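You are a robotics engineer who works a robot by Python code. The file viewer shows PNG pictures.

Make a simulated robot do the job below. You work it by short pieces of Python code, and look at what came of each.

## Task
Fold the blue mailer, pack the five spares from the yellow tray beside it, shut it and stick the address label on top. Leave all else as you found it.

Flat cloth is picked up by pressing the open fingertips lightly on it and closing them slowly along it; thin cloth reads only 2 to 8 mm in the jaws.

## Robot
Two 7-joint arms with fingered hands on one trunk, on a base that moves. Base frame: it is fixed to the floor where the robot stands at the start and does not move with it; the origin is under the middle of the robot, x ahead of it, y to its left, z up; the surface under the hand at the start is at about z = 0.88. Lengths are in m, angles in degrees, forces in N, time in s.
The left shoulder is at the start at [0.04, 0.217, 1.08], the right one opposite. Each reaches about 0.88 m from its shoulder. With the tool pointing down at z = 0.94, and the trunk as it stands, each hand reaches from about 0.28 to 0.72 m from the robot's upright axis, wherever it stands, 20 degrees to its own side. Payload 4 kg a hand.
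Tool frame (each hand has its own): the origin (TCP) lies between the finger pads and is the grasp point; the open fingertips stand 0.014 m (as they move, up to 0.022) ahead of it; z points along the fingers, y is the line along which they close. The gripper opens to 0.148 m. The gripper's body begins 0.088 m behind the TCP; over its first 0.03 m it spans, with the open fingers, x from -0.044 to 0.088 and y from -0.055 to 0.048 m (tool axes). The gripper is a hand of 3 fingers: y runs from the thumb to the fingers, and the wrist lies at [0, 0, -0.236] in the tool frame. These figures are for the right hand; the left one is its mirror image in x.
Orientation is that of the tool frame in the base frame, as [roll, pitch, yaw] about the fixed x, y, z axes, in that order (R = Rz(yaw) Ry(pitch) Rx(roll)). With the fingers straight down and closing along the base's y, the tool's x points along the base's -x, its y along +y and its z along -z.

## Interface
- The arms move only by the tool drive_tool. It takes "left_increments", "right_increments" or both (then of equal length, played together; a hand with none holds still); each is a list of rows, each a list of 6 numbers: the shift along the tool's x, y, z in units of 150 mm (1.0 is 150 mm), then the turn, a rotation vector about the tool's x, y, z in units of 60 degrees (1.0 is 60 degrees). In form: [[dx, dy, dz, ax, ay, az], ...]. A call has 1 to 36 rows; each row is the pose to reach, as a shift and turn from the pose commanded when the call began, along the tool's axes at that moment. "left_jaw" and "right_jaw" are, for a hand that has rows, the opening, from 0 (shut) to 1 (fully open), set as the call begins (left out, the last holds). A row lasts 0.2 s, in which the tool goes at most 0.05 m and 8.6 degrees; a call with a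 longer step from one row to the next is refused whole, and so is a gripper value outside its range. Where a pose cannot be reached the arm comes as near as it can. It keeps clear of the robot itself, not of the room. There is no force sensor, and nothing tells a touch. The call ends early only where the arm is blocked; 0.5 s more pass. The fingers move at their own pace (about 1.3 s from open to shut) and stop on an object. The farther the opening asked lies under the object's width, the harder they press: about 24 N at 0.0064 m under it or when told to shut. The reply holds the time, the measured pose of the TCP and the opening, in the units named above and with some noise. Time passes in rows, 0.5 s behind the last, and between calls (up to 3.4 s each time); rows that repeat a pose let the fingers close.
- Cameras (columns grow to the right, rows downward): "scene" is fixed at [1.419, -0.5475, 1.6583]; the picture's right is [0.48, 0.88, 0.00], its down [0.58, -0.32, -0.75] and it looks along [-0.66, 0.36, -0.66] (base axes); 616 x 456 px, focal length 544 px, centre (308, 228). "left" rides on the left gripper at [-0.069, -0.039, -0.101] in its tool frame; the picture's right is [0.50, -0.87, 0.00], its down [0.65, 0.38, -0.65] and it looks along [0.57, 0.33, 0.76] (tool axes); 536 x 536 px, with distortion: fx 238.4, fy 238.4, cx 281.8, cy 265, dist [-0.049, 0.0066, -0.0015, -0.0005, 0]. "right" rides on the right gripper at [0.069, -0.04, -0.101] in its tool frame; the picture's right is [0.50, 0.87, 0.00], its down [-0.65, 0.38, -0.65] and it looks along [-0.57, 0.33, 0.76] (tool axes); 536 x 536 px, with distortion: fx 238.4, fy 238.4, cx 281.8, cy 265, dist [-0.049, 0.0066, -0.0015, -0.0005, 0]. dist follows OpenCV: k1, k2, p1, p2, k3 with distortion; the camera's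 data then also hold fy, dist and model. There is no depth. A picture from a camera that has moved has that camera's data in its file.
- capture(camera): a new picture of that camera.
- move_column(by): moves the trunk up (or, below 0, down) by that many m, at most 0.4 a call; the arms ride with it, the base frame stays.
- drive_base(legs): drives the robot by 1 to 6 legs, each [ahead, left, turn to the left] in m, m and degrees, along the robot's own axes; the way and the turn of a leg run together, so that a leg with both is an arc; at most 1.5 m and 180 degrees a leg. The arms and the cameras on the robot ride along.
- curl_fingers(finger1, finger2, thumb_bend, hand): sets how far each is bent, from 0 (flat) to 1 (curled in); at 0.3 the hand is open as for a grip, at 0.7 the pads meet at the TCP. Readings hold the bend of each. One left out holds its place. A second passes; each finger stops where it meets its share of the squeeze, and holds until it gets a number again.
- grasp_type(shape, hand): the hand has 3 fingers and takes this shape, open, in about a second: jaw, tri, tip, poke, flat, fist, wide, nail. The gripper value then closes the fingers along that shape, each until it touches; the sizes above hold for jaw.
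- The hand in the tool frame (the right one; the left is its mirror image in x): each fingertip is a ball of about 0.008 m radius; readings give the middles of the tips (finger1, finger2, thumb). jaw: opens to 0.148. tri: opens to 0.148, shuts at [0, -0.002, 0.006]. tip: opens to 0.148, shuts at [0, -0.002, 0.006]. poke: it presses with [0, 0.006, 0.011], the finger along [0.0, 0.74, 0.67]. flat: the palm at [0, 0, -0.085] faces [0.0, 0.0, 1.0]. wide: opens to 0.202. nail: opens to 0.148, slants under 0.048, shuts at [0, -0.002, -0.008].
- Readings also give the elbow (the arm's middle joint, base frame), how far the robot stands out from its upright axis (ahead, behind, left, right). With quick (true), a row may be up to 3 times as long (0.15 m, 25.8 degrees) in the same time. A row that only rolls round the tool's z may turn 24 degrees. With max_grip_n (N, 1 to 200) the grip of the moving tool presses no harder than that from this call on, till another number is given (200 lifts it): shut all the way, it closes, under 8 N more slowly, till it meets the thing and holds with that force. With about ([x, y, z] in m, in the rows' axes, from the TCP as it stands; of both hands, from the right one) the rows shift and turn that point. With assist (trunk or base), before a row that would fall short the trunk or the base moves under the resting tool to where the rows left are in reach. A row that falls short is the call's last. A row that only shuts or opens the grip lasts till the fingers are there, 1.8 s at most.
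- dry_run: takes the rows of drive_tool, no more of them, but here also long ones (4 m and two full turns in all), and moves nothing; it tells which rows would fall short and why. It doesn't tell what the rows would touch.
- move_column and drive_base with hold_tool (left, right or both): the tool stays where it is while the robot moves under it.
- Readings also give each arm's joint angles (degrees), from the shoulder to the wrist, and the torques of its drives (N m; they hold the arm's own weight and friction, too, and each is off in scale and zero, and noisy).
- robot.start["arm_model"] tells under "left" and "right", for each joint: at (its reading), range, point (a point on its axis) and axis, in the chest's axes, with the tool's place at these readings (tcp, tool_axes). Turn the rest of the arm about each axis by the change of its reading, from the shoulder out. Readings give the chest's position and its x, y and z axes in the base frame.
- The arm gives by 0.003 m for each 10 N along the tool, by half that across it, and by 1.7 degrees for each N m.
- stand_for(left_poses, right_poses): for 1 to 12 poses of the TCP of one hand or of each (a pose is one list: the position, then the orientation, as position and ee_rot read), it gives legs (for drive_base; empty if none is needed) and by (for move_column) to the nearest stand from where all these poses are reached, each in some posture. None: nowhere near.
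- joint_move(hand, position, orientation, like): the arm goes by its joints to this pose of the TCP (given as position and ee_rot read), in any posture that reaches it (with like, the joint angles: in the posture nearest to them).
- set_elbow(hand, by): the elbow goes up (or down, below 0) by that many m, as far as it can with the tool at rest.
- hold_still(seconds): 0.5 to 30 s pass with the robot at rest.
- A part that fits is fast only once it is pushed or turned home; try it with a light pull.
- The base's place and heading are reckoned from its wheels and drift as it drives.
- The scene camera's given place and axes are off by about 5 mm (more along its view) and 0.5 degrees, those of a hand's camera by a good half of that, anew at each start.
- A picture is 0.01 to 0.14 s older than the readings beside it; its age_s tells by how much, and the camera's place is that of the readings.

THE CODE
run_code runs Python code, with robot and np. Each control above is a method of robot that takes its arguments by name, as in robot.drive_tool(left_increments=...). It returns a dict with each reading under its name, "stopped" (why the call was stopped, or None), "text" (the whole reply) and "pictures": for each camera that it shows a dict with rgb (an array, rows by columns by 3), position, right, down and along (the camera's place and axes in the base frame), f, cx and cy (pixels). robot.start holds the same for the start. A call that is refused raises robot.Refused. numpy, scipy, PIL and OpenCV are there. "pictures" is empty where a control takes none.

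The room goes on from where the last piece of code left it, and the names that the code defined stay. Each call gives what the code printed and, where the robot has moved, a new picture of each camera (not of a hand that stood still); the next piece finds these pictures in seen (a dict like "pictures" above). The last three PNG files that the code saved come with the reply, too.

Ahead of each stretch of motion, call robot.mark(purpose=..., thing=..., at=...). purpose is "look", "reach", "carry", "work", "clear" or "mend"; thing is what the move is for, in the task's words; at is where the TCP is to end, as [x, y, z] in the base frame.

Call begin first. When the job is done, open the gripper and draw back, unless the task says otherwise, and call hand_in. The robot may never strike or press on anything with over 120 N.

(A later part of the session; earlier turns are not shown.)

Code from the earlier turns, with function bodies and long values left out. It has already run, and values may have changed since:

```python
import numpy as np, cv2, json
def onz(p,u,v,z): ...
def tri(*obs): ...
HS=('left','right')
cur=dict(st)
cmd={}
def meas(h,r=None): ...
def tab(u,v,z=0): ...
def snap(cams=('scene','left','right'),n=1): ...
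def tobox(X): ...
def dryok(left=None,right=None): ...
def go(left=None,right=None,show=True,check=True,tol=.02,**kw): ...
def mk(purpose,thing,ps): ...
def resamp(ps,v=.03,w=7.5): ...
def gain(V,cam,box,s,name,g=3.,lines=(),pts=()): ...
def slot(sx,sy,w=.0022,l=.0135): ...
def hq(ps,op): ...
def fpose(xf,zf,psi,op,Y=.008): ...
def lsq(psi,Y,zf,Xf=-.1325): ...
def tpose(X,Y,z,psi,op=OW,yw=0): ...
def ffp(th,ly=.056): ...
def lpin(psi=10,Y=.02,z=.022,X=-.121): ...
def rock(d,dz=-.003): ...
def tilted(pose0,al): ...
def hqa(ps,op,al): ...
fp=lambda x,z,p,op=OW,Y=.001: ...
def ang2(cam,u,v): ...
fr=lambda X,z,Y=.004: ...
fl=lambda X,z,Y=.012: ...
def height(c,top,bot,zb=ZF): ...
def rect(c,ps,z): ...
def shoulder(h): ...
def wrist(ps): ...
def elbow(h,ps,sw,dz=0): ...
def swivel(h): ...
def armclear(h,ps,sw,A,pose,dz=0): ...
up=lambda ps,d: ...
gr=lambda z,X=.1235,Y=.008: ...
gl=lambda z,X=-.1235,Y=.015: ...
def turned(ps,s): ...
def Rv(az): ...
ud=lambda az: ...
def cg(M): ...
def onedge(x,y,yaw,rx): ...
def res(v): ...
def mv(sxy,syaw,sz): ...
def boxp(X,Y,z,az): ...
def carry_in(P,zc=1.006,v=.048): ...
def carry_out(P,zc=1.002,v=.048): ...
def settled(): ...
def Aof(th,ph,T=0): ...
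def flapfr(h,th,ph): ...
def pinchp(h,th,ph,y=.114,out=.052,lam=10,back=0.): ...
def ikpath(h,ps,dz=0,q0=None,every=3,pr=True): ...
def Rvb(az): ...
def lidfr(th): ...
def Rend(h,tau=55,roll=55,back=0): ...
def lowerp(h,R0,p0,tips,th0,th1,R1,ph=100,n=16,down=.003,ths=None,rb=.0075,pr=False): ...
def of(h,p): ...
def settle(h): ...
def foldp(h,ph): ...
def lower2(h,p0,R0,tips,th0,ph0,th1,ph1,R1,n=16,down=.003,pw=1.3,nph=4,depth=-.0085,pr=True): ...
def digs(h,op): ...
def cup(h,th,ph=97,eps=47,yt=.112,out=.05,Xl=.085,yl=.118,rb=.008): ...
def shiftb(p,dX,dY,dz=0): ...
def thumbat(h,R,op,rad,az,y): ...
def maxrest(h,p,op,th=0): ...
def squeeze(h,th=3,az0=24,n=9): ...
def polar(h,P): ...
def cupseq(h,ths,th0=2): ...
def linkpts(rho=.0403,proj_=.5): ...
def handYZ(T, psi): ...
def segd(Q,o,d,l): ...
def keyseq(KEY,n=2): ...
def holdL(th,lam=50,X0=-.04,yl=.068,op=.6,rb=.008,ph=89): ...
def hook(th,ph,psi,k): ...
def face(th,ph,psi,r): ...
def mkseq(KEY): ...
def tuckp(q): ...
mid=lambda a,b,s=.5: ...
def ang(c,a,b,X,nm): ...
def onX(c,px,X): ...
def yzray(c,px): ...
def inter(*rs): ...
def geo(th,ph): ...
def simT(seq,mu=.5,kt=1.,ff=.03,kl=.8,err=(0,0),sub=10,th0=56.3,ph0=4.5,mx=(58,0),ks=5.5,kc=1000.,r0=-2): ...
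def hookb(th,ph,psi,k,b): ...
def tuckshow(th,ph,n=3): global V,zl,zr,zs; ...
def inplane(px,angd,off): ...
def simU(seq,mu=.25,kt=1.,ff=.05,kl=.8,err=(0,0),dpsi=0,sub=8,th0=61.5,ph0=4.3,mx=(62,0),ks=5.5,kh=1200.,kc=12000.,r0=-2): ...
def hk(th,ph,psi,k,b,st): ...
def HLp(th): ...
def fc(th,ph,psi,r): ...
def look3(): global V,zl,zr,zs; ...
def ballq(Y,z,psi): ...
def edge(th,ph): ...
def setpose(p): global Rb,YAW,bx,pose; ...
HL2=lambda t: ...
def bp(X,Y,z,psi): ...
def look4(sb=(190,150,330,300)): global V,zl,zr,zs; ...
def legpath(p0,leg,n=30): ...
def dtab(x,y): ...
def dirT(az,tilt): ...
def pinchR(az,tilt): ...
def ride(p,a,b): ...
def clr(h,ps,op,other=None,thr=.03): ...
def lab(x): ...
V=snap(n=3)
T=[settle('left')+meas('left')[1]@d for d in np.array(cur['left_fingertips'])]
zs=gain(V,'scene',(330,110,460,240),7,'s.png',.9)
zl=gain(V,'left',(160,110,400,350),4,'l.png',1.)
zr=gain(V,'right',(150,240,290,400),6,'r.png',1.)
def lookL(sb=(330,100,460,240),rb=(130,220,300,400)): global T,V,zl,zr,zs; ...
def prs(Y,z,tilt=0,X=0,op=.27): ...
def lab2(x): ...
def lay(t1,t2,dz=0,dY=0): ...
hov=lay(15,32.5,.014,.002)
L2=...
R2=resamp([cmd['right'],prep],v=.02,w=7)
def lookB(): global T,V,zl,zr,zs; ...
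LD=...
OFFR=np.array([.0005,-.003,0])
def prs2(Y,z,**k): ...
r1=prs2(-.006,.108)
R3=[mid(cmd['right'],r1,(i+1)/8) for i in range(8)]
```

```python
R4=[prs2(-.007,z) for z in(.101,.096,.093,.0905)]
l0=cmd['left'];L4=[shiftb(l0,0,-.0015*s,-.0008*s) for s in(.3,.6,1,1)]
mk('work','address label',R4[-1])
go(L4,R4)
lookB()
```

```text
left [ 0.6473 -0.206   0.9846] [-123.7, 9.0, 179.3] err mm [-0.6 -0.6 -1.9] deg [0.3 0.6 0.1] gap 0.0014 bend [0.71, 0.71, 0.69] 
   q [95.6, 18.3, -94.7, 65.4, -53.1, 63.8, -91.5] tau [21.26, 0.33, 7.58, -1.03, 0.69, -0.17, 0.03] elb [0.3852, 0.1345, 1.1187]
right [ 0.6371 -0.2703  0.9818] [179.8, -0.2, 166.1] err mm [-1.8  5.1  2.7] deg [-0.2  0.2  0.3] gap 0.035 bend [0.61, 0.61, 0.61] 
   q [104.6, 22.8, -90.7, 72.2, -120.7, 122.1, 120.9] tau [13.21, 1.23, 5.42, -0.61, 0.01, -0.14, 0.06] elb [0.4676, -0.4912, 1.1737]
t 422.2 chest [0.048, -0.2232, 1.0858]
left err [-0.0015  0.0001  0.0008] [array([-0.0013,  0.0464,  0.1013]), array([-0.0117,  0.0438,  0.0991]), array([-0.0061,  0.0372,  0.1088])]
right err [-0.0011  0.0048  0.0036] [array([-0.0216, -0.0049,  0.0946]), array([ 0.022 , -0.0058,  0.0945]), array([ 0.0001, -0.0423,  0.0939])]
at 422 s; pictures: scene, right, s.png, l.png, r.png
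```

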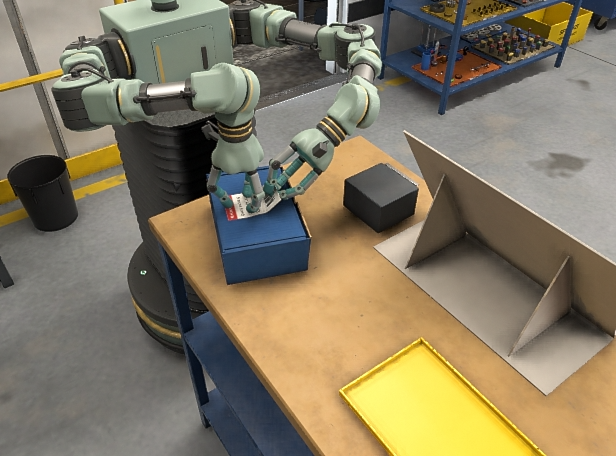

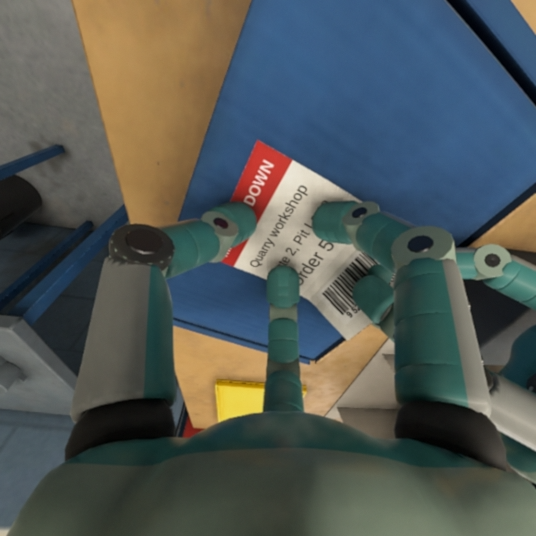

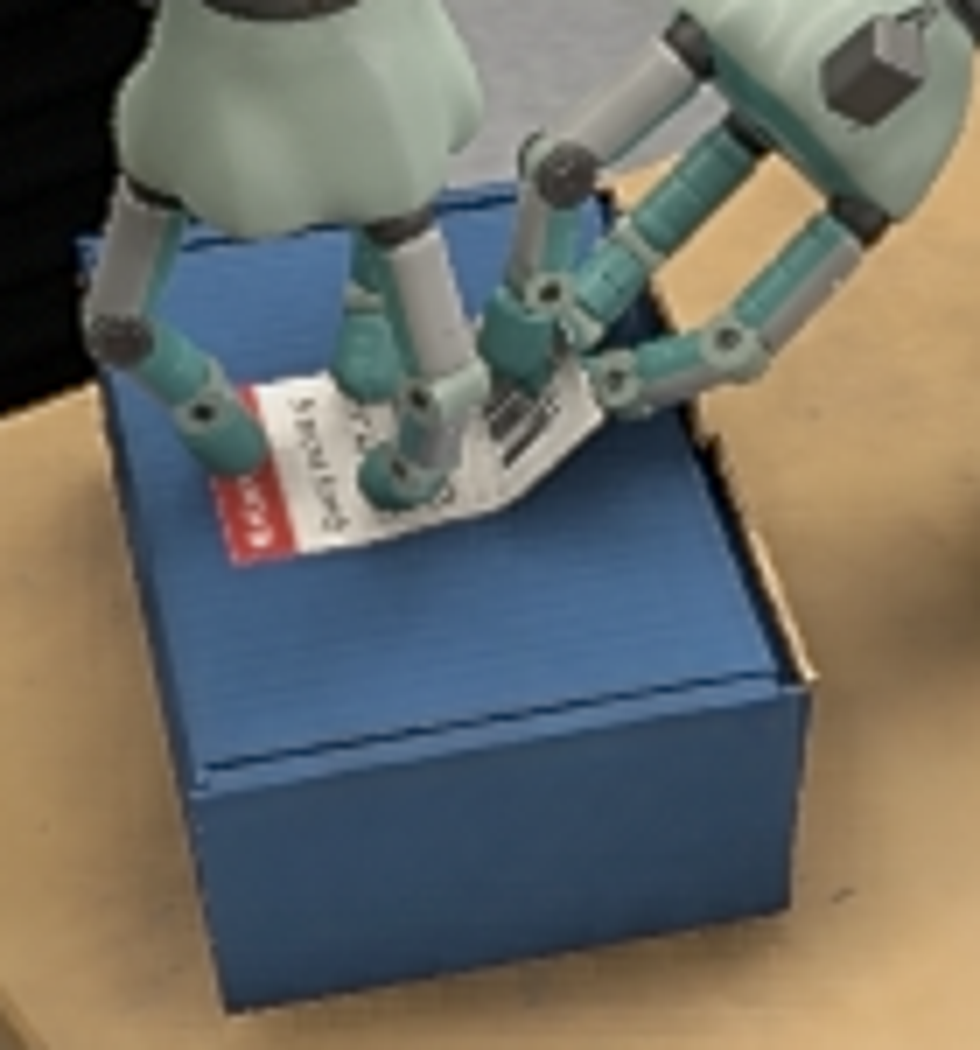

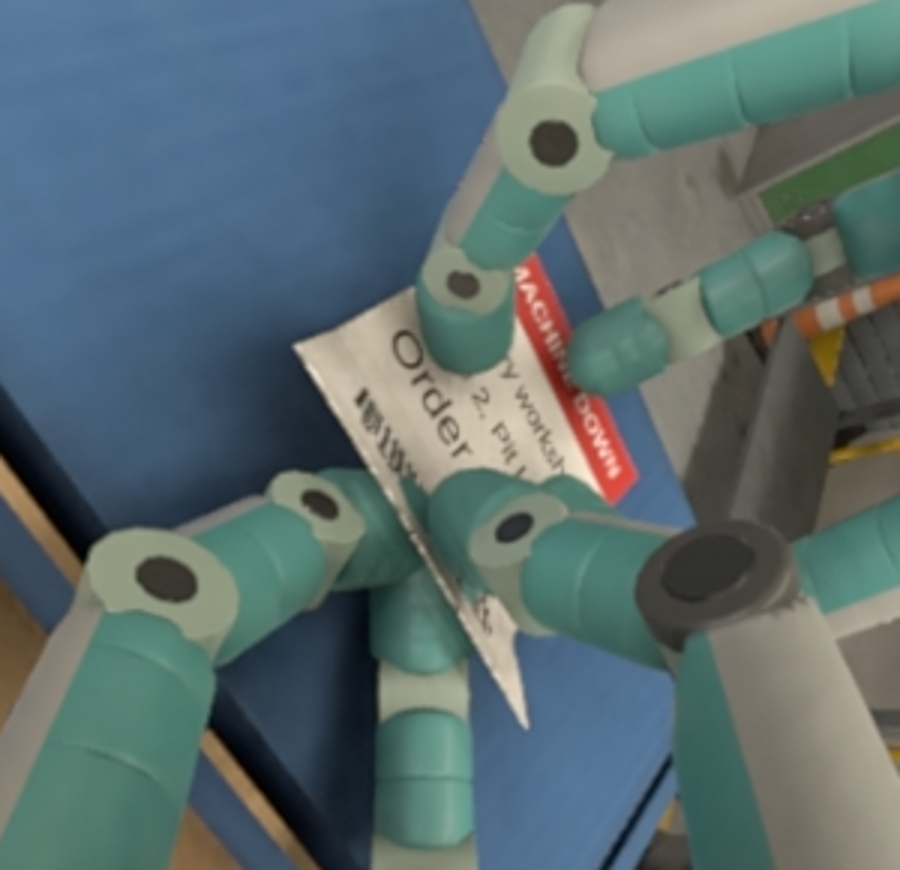

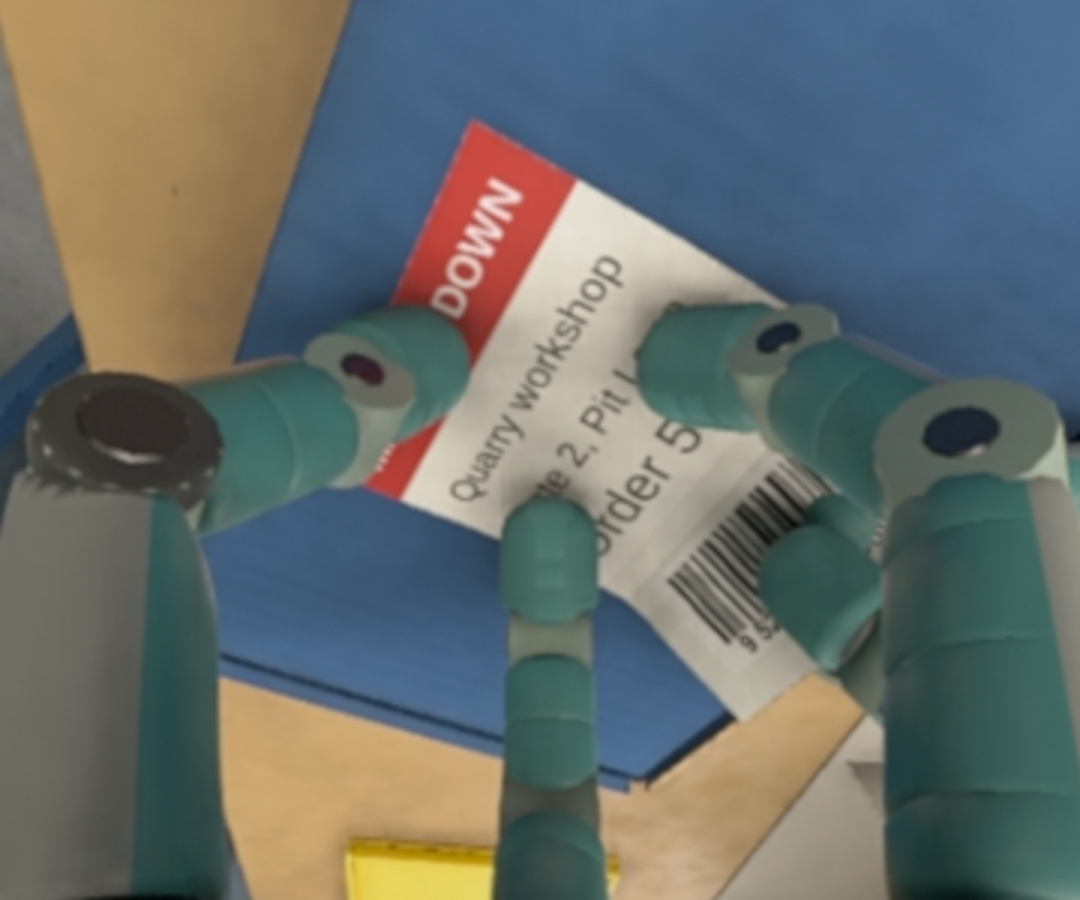

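```python
l0=cmd['left']
out1=shiftb(l0,0,.03,.004);out2=(shiftb(l0,-.02,.09,.05)[0],l0[1]);out3=(shiftb(l0,-.09,.14,.10)[0],l0[1])
L5=[shiftb(l0,0,0,.001)]*3+resamp([l0,(*out1,.008),(*out2,.025),(*out3,.035)])
print(dryok(L5));clr('left',L5,.1,('right',cmd['right'],.24),thr=.02)
mk('clear','address label',out3)
go(L5[:3],None,left_jaw=.11,show=False);print(cur['left_finger_gap'],cur['left_fingertips'])
go(L5[3:],None)
lookB()
```

```text
(True, 'every row is in reach\nleft fingertips at the last pose, as now bent (base frame): [[0.601, -0.051, 1.082], [0.59, -0.051, 1.08], [0.593, -0.058, 1.09]]')
left {('fingers', 'box'): (-0.0009, 0)}
0.0165 [[-0.0129, 0.0085, 0.005], [0.0149, 0.0076, 0.0061], [0.0001, -0.016, 0.0057]]
left [ 0.5927 -0.0516  1.0883] [-123.6, 9.1, 179.3] err mm [-0.5 -3.4  1.8] deg [0.4 0.5 0.2] gap 0.0162 bend [0.66, 0.65, 0.66] 
   q [107.0, 37.3, -95.3, 71.9, -52.9, 82.7, -98.8] tau [19.76, -1.05, 6.72, -2.36, 0.52, -0.04, 0.11] elb [0.3083, 0.237, 1.1722]
right [ 0.6374 -0.27    0.9812] [179.9, -0.1, 166.1] err mm [-1.5  5.4  2.1] deg [-0.1  0.1  0.3] gap 0.0365 bend [0.6, 0.61, 0.6] 
   q [104.8, 22.7, -90.9, 71.9, -120.7, 122.3, 120.7] tau [13.5, 0.47, 6.49, -0.5, 0.24, 0.09, 0.04] elb [0.4658, -0.4886, 1.1704]
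t 426.9 chest [0.0476, -0.2226, 1.0838]
left err [-0.0016 -0.0021  0.002 ] [array([-0.0834,  0.1889,  0.1988]), array([-0.1097,  0.1817,  0.1947]), array([-0.0968,  0.1717,  0.216 ])]
right err [-0.0014  0.0047  0.0019] [array([-0.023 , -0.005 ,  0.0922]), array([ 0.0226, -0.0052,  0.0925]), array([-0.0001, -0.0437,  0.0922])]
at 427 s; pictures: scene, left, s.png, l.png, r.png
```

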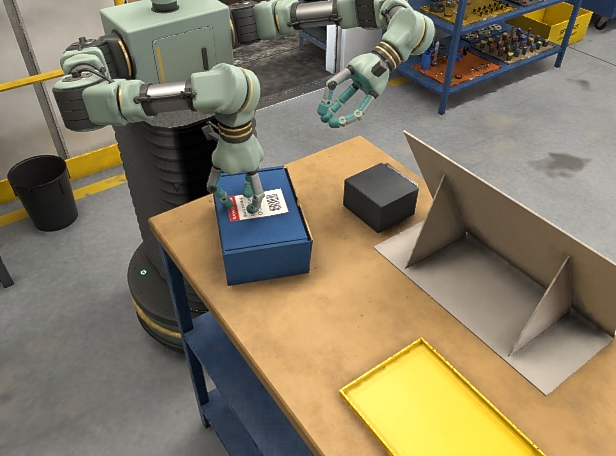

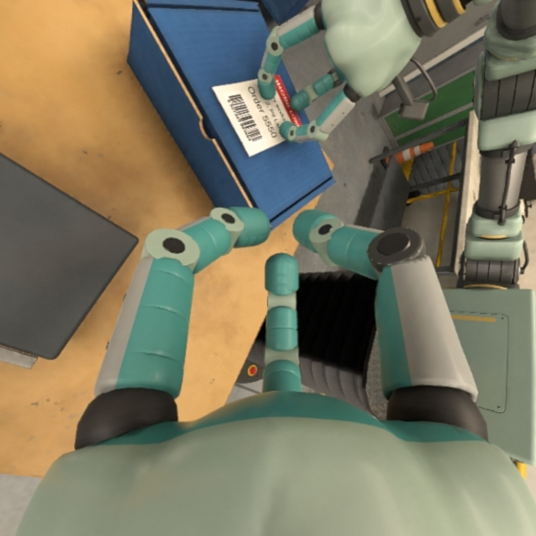

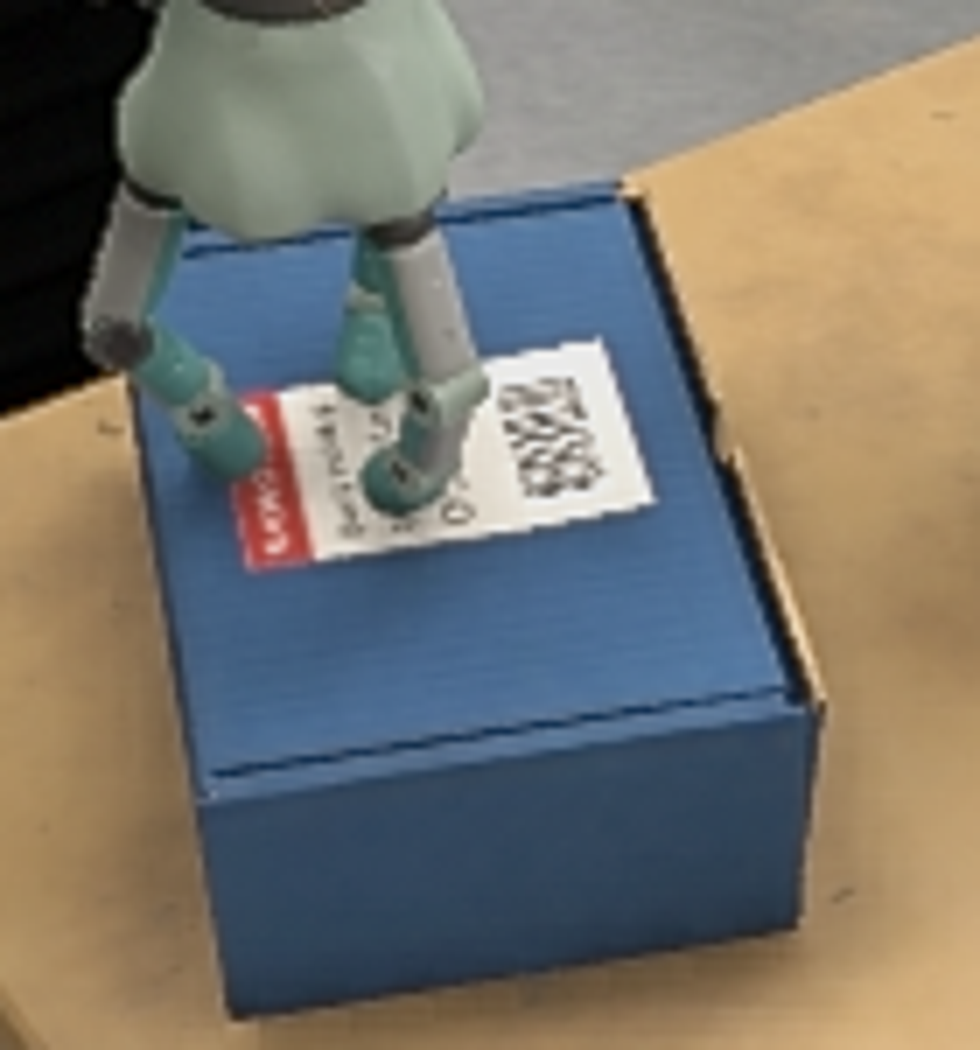

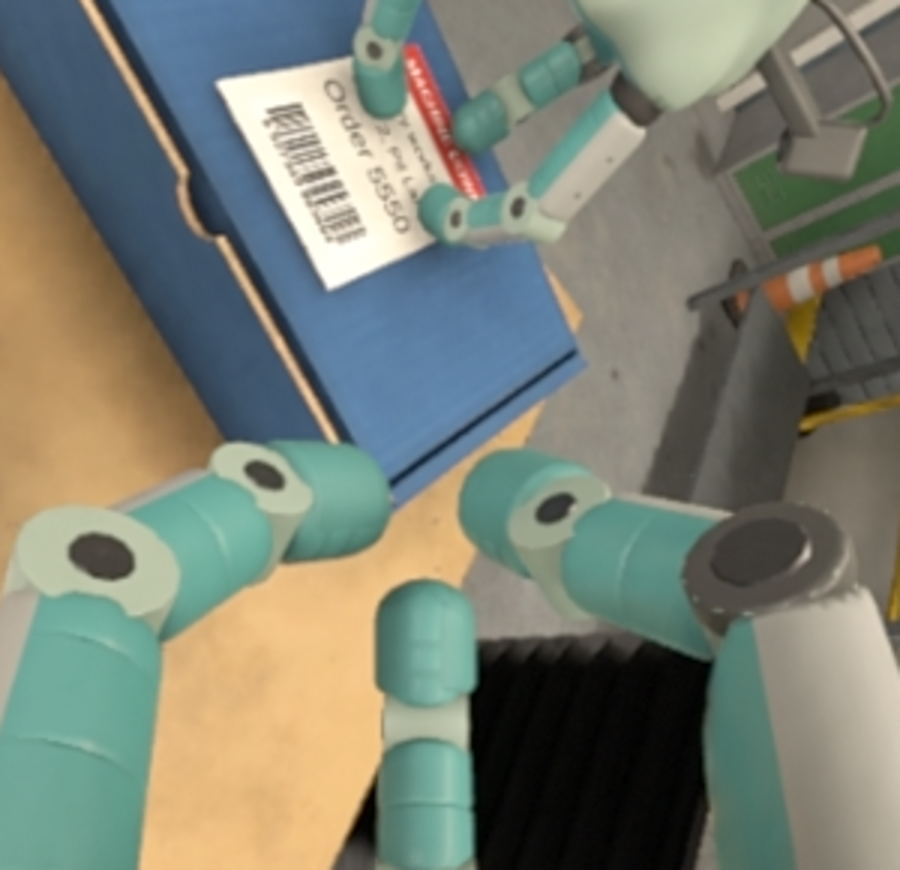

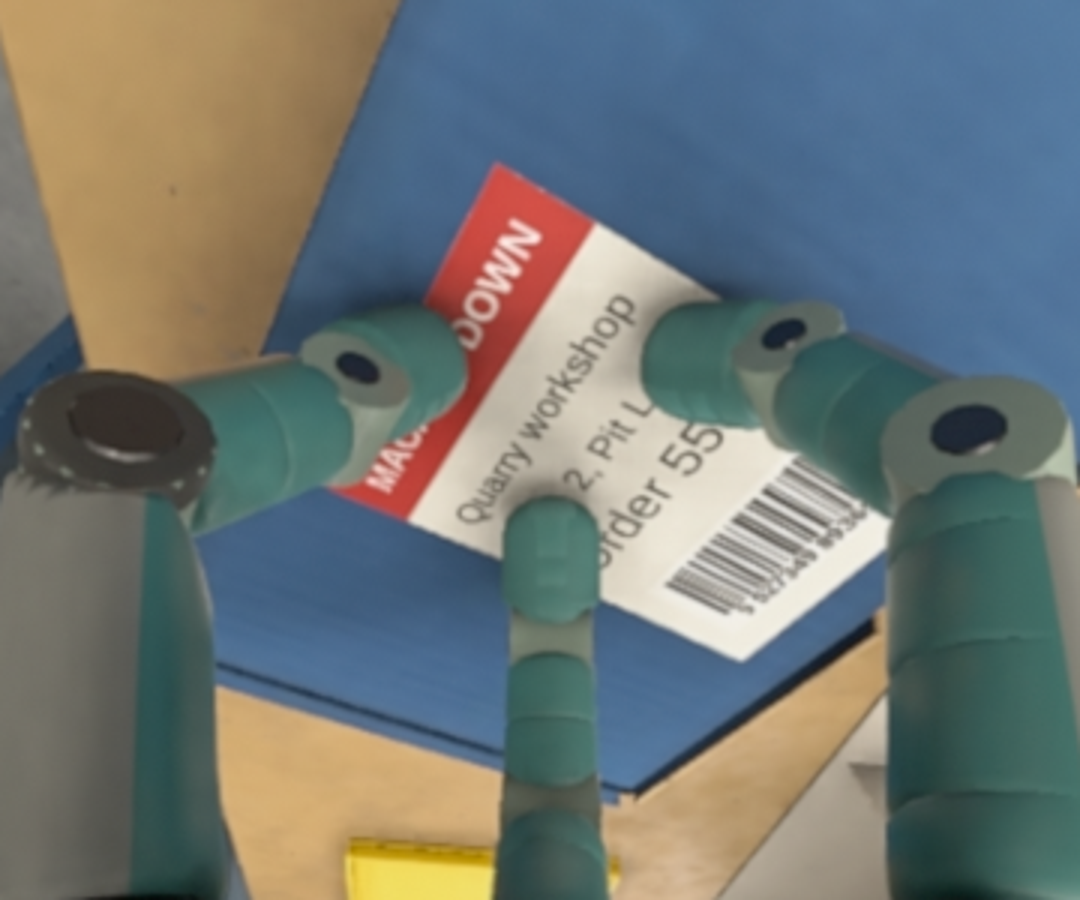

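```python
zt=.8826+.085
lb=[tobox(onz(V['right'],*zr(*p),zt)).round(4) for p in[(499,162),(742,660)]];print('right cam: red-, free+',lb)
print('scene',[tobox(onz(V['scene'],*zs(*p),zt)).round(4) for p in[(248,572),(655,503),(600,337)]])
print('lid scene',[tobox(onz(V['scene'],*zs(*p),zt)).round(4) for p in[(212,775),(787,688),(622,203)]],'F top',[tobox(onz(V['scene'],*zs(*p),zt-.003)).round(4) for p in[(826,703),(640,190)]])
for k,a,b in [('free+',zs(655,503),zl(218,80)),('free-',zs(600,337),zl(330,290)),('red+',zs(248,572),zl(416,45))]:
    X,e=tri((V['scene'],*a),(V['left'],*b));print(k,tobox(X).round(4),np.round(e,4))
```

```text
right cam: red-, free+ [array([-0.0363, -0.0462,  0.085 ]), array([0.0417, 0.0659, 0.085 ])]
scene [array([ 0.0384, -0.053 ,  0.085 ]), array([0.0384, 0.0616, 0.085 ]), array([-0.0394,  0.0639,  0.085 ])]
lid scene [array([ 0.115 , -0.0747,  0.085 ]), array([0.1212, 0.0774, 0.085 ]), array([-0.1033,  0.0857,  0.085 ])] F top [array([0.1264, 0.0868, 0.082 ]), array([-0.1127,  0.0936,  0.082 ])]
free+ [0.0408 0.0627 0.0854] [0.0019 0.0019]
free- [-0.0364  0.0649  0.0855] [0.002 0.002]
red+ [ 0.0385 -0.0517  0.0829] [0.0021 0.0021]
at 427 s; pictures: none, as the robot has not moved
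```

```python
R5=[prs2(-.007,z) for z in(.0885,.087,.0865)]
mk('work','address label',R5[-1])
go(None,R5)
print((tobox(settle('right'))-tobox(cmd['right'][0])).round(4),cur['right_fingertips'])
R6=[prs2(-.007,.095),prs2(-.002,.104,X=.001),prs2(.02,.108,X=.002),prs2(.043,.105,X=.002),prs2(.048,.098,X=.002),prs2(.048,.092,X=.002),prs2(.048,.088,X=.002),prs2(.048,.0855,X=.002),prs2(.048,.0845,X=.002)]
mk('work','address label',R6[-1])
go(None,R6)
lookB()
```

```text
left [ 0.5923 -0.0515  1.0888] [-123.6, 9.1, 179.3] err mm [-0.9 -3.3  2.3] deg [0.4 0.5 0.2] gap 0.0162 bend [0.66, 0.65, 0.66] 
   q [107.0, 37.3, -95.3, 71.8, -52.9, 82.7, -98.8] tau [18.98, -0.91, 6.55, -2.48, 0.52, 0.09, -0.04] elb [0.309, 0.2371, 1.1744]
right [ 0.6367 -0.2707  0.9806] [-180.0, 0.0, 166.1] err mm [-2.2  4.7  5.5] deg [0.  0.  0.3] gap 0.0373 bend [0.6, 0.6, 0.6] 
   q [104.7, 22.8, -90.9, 72.1, -120.9, 122.2, 120.8] tau [11.5, -0.85, 4.39, 0.21, 0.38, 0.08, 0.07] elb [0.4658, -0.4886, 1.1704]
t 427.7 chest [0.0474, -0.223, 1.0831]
[-0.0018  0.004   0.005 ] [[0.0229, 0.0129, 0.0063], [-0.0227, 0.0129, 0.0059], [-0.0003, -0.0257, 0.0062]]
left [ 0.5927 -0.0512  1.0881] [-123.6, 9.1, 179.3] err mm [-0.5 -3.   1.6] deg [0.4 0.5 0.2] gap 0.0162 bend [0.66, 0.65, 0.66] 
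   q [107.0, 37.2, -95.3, 71.7, -52.9, 82.8, -98.9] tau [19.13, -1.77, 6.21, -2.1, 0.58, 0.02, 0.01] elb [0.3108, 0.237, 1.1697]
right [ 0.6513 -0.2181  0.9776] [-179.8, -0.1, 166.1] err mm [-2.5  4.3  4.5] deg [0.2 0.1 0.3] gap 0.0381 bend [0.62, 0.62, 0.6] 
   q [104.2, 13.5, -91.8, 60.5, -120.6, 121.4, 118.8] tau [12.92, 0.38, 4.63, 0.3, 0.3, -0.25, 0.13] elb [0.4696, -0.4308, 1.1723]
t 430.2 chest [0.0475, -0.2228, 1.083]
left err [-0.0018 -0.0017  0.0018] [array([-0.0836,  0.1893,  0.1986]), array([-0.1099,  0.1821,  0.1945]), array([-0.097 ,  0.1721,  0.2158])]
right err [-0.0028  0.0024  0.0042] [array([-0.02  ,  0.0469,  0.0897]), array([0.0199, 0.0468, 0.0898]), array([0.0008, 0.0102, 0.0909])]
at 430 s; pictures: scene, right, s.png, l.png, r.png
```

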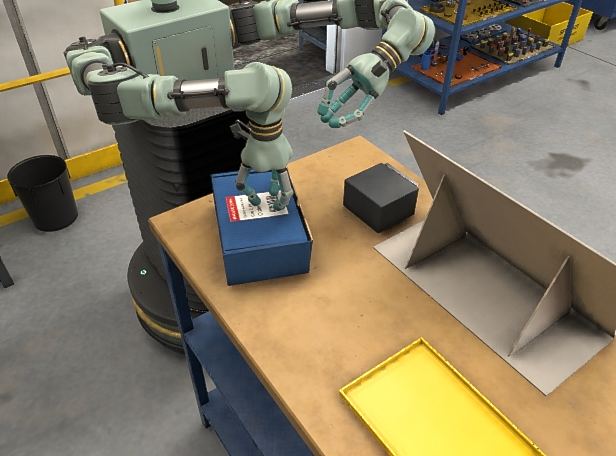

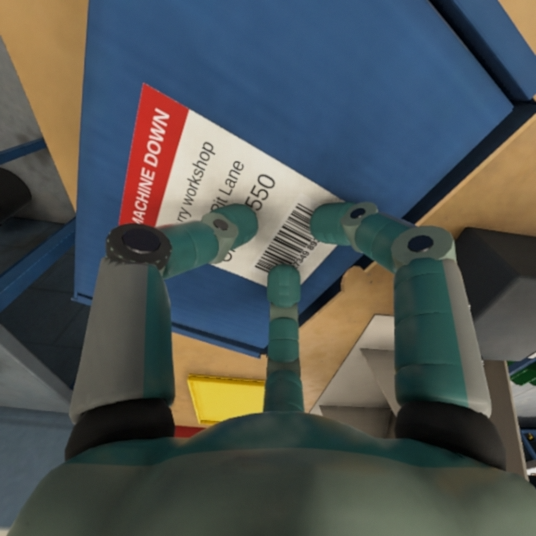

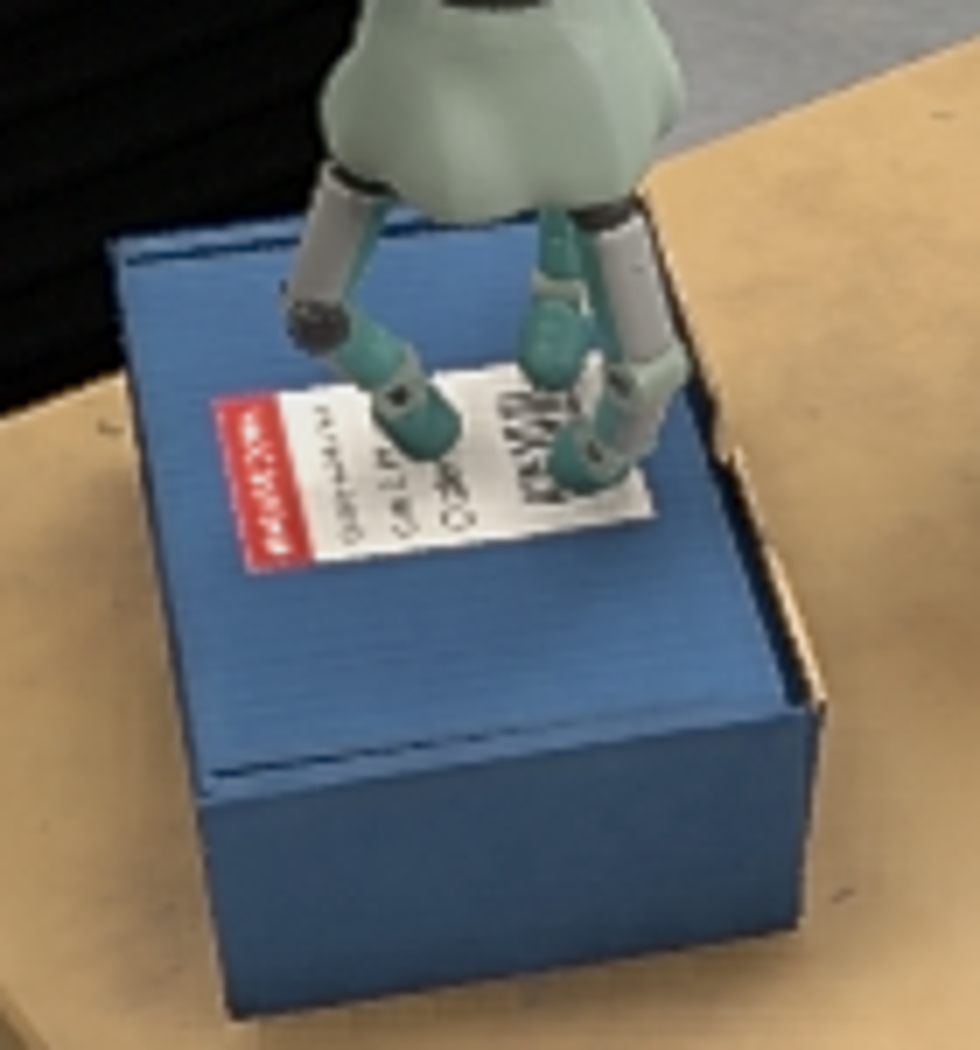

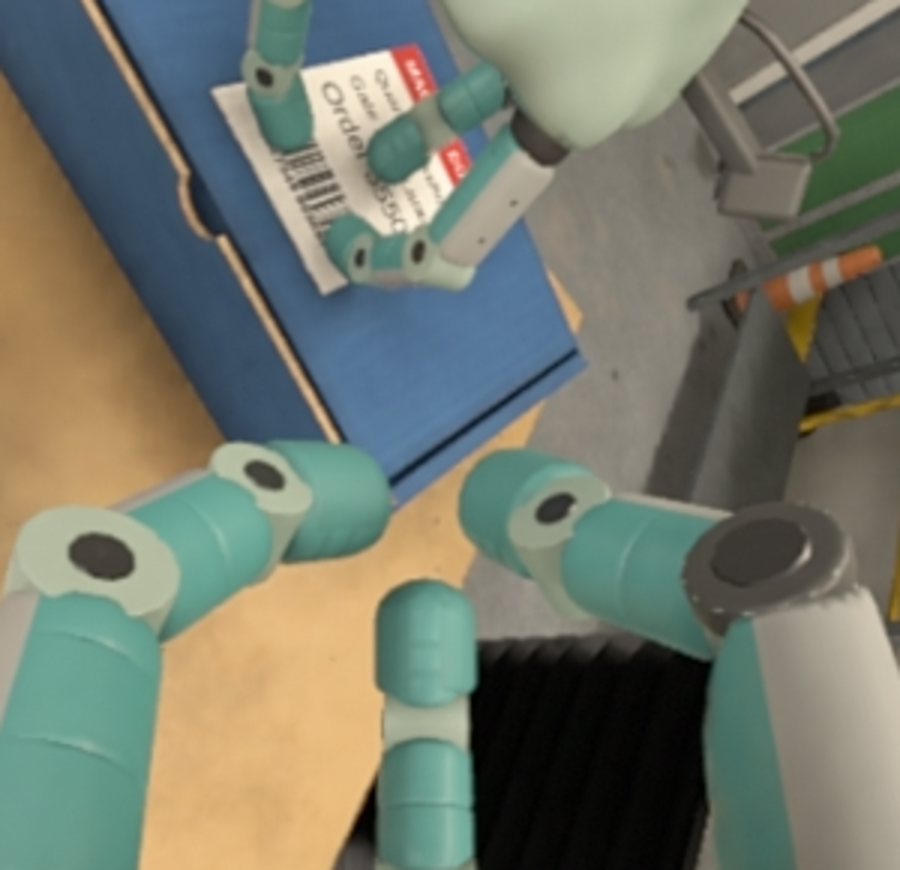

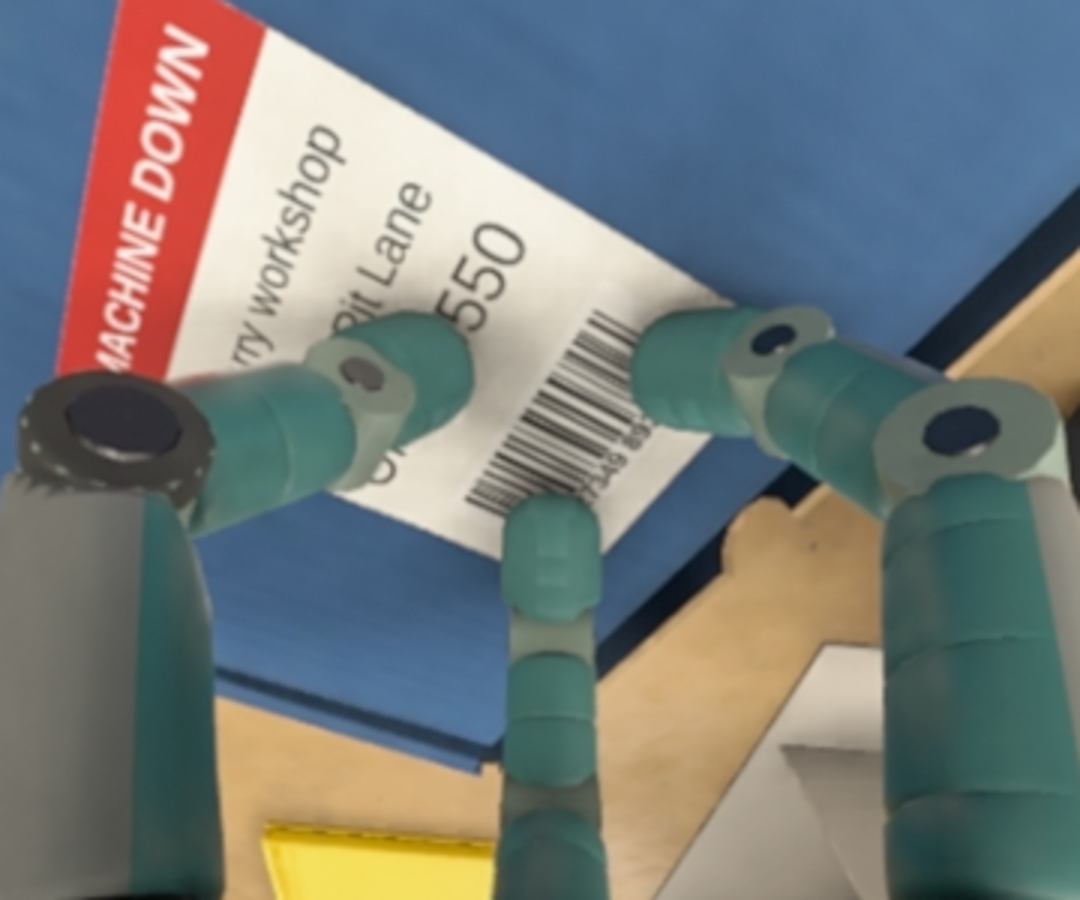

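```python
R7=[prs2(.048,.0828,X=.002),prs2(.048,.0822,X=.002),prs2(.048,.092,X=.002),prs2(.048,.108,X=.002),prs2(.045,.13,X=-.002)]
mk('work','address label',R7[1])
go(None,R7[:2],show=False);print((tobox(settle('right'))-tobox(cmd['right'][0])).round(4),cur['right_joint torques'])
mk('clear','address label',R7[-1])
go(None,R7[2:],show=False)
re_=prs2(-.03,.235,X=-.075);le_=(cmd['left'][0]+tab(-.055,.035,.04)-tab(0,0,0),cmd['left'][1])
R8=resamp([cmd['right'],prs2(.025,.18,X=-.025),re_],v=.025);n=len(R8)
L8=[mid(cmd['left'],le_,(i+1)/n) for i in range(n)]
print(dryok(L8,R8));clr('right',R8,1.,('left',L8,1.),thr=.05);clr('left',L8,1.,thr=.05)
mk('clear','blue mailer',re_)
go(L8,R8,left_jaw=1,right_jaw=1)
V=snap(n=5)
zs=gain(V,'scene',(195,150,335,295),7,'s.png',1.1);zl=gain(V,'left',(60,0,400,280),3,'l.png',1.1);zr=gain(V,'right',(150,80,500,400),3,'r.png',1.1)
```

```text
[-0.0016  0.0062  0.0073] [10.25, 1.47, 1.5, 0.0, 0.11, 0.66, -0.02]
(True, 'every row is in reach\nleft fingertips at the last pose, as now bent (base frame): [[0.551, -0.02, 1.118], [0.523, -0.02, 1.114], [0.534, -0.034, 1.136]]\nright fingertips at the last pose, as now bent (base frame): [[0.54, -0.258, 1.118], [0.585, -0.269, 1.118], [0.553, -0.301, 1.118]]')
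right {}
left {}
left [ 0.5353 -0.019   1.1267] [-123.6, 9.2, 179.4] err mm [0.9 1.1 0.2] deg [0.4 0.4 0.2] gap 0.1473 bend [0.3, 0.3, 0.31] 
   q [112.0, 46.5, -94.0, 82.7, -53.5, 84.3, -93.9] tau [16.07, -1.59, 6.57, -2.17, 0.54, -0.04, -0.11] elb [0.2592, 0.2753, 1.1862]
right [ 0.56   -0.2756  1.1242] [-179.9, -0.2, 166.1] err mm [-0.6  4.6  0.6] deg [0.1 0.2 0.3] gap 0.1469 bend [0.3, 0.3, 0.3] 
   q [121.1, 24.1, -89.8, 77.7, -116.8, 138.1, 118.1] tau [13.21, 0.6, 5.86, -1.6, 0.22, 0.09, -0.08] elb [0.4264, -0.5064, 1.266]
t 435.1 chest [0.0468, -0.2213, 1.0846]
at 435 s; pictures: scene, right, left, s.png, l.png, r.png
```

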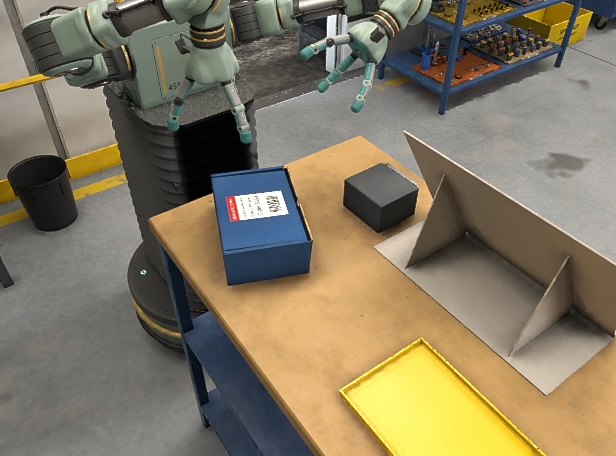

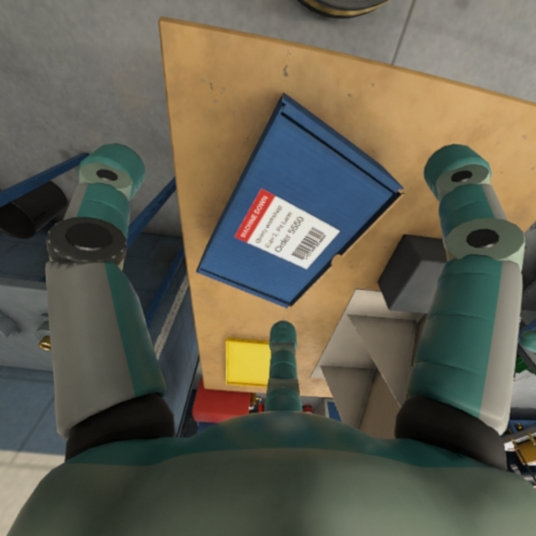

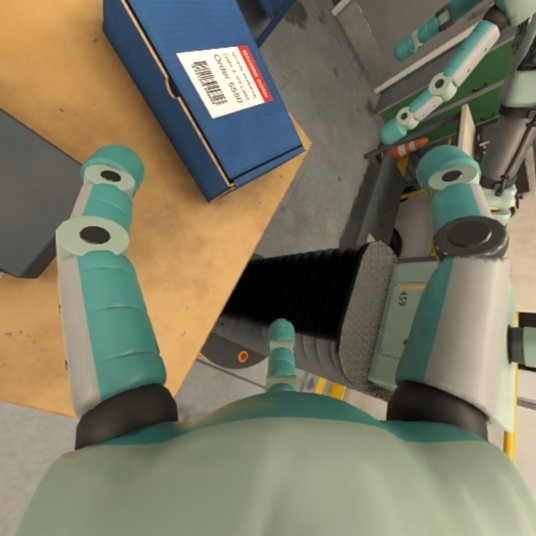

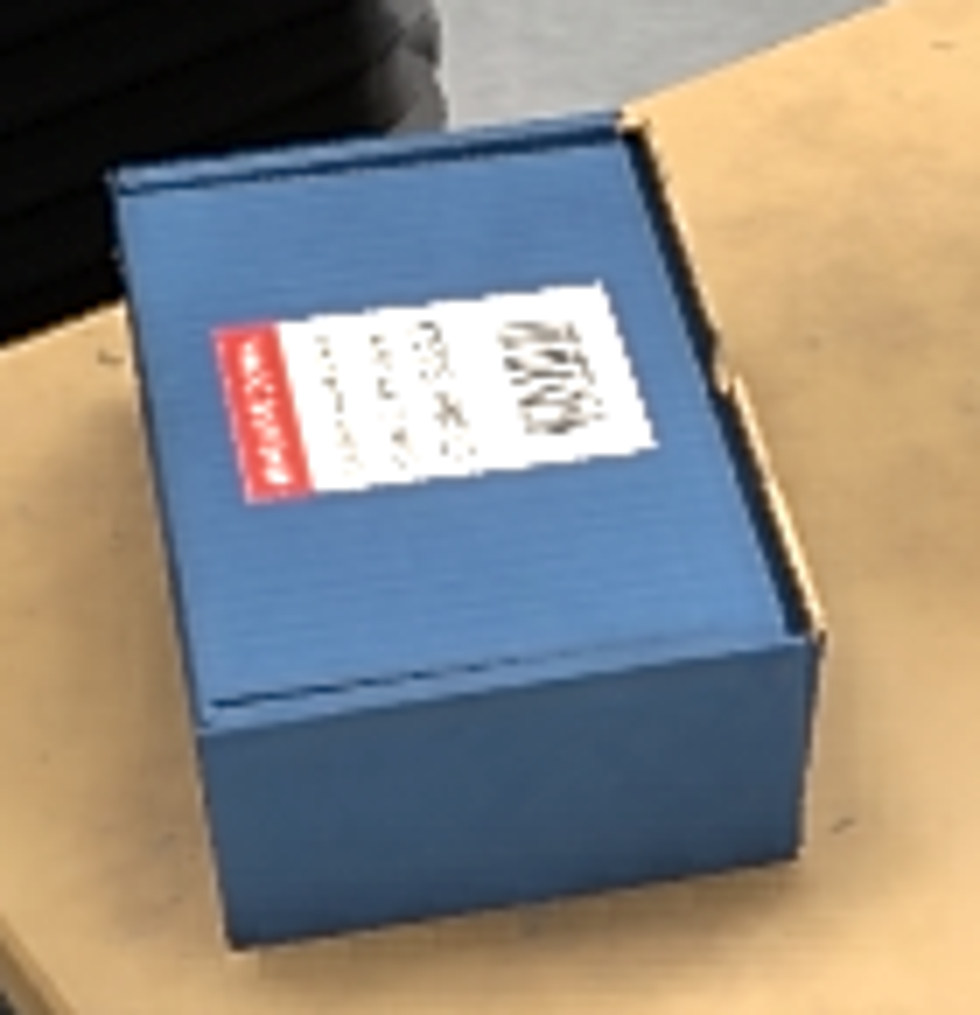

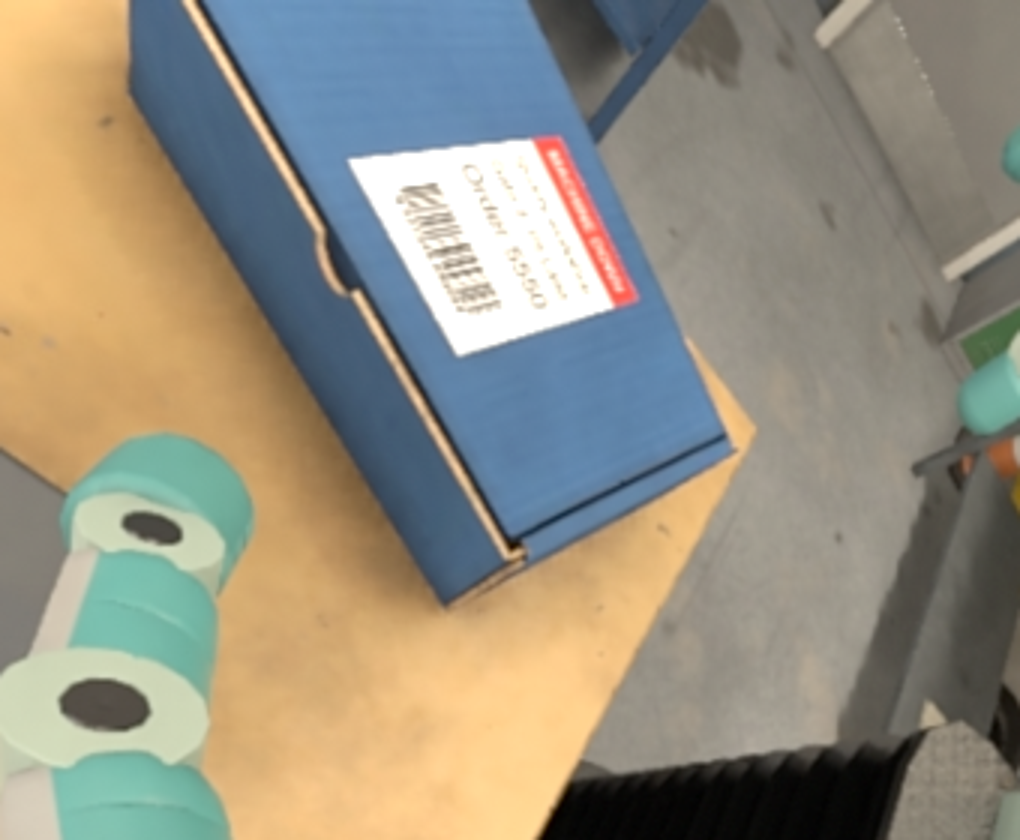

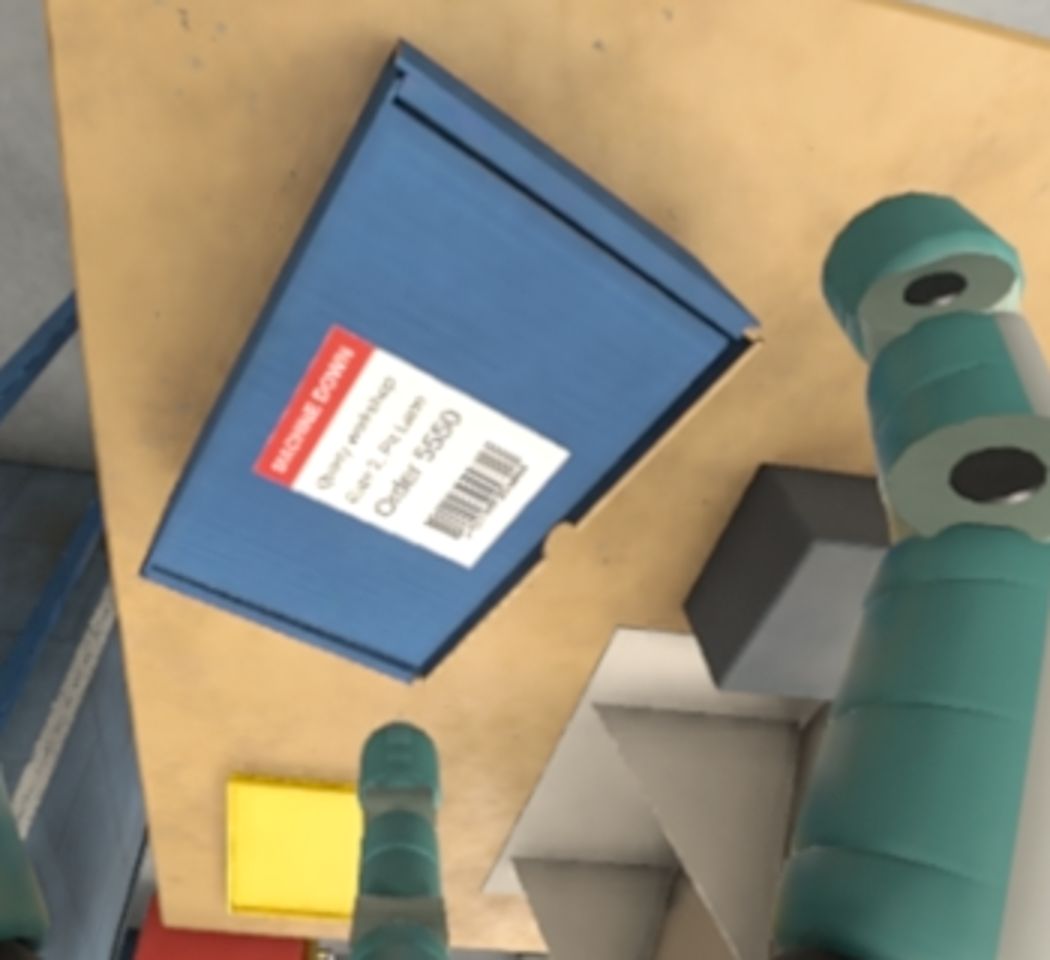

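```python
for k,a,b in [('label red+',zs(246,503),zl(560,136)),('label red-',zs(212,328),zl(638,300)),('label free+',zs(659,446),zl(347,160)),('label free-',zs(602,281),zl(458,357)),('lid front -x',zs(625,143),zl(510,541)),('lid back -x',zs(120,198),zl(724,432)),('F top -x',zs(645,122),zl(510,560)),('spine -x front',zs(615,111),zl(530,563))]:
    X,e=tri((V['scene'],*a),(V['left'],*b));print(k,tobox(X).round(4),np.round(e,4))
print('F bottom -x',tobox(onz(V['left'],*zl(447,605),.880)).round(4))
from PIL import Image
a=np.asarray(robot.start['pictures']['scene']['rgb']);b=np.asarray(V['scene']['rgb']).astype(np.uint8)
Image.fromarray(np.concatenate([a,b],1)).resize((1848,684),Image.BICUBIC).save('cmp.png')
d=np.abs(a.astype(float)-b.astype(float)).max(2);Image.fromarray(np.clip(d*3,0,255).astype(np.uint8)).resize((1232,912)).save('diff.png')
```

```text
label red+ [ 0.0419 -0.0514  0.0846] [0.0034 0.0034]
label red- [-0.0351 -0.0488  0.0852] [0.0037 0.0037]
label free+ [0.0432 0.0645 0.0818] [0.0032 0.0032]
label free- [-0.0337  0.0658  0.0817] [0.0031 0.0031]
lid front -x [-0.1049  0.0889  0.0779] [0.0024 0.0024]
lid back -x [-0.1079 -0.0664  0.083 ] [0.0029 0.0029]
F top -x [-0.1113  0.0963  0.0805] [0.0017 0.0017]
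spine -x front [-0.1167  0.0886  0.0819] [0.0024 0.0024]
F bottom -x [-0.1106  0.0896 -0.0026]
at 435 s; pictures: cmp.png, diff.png
```

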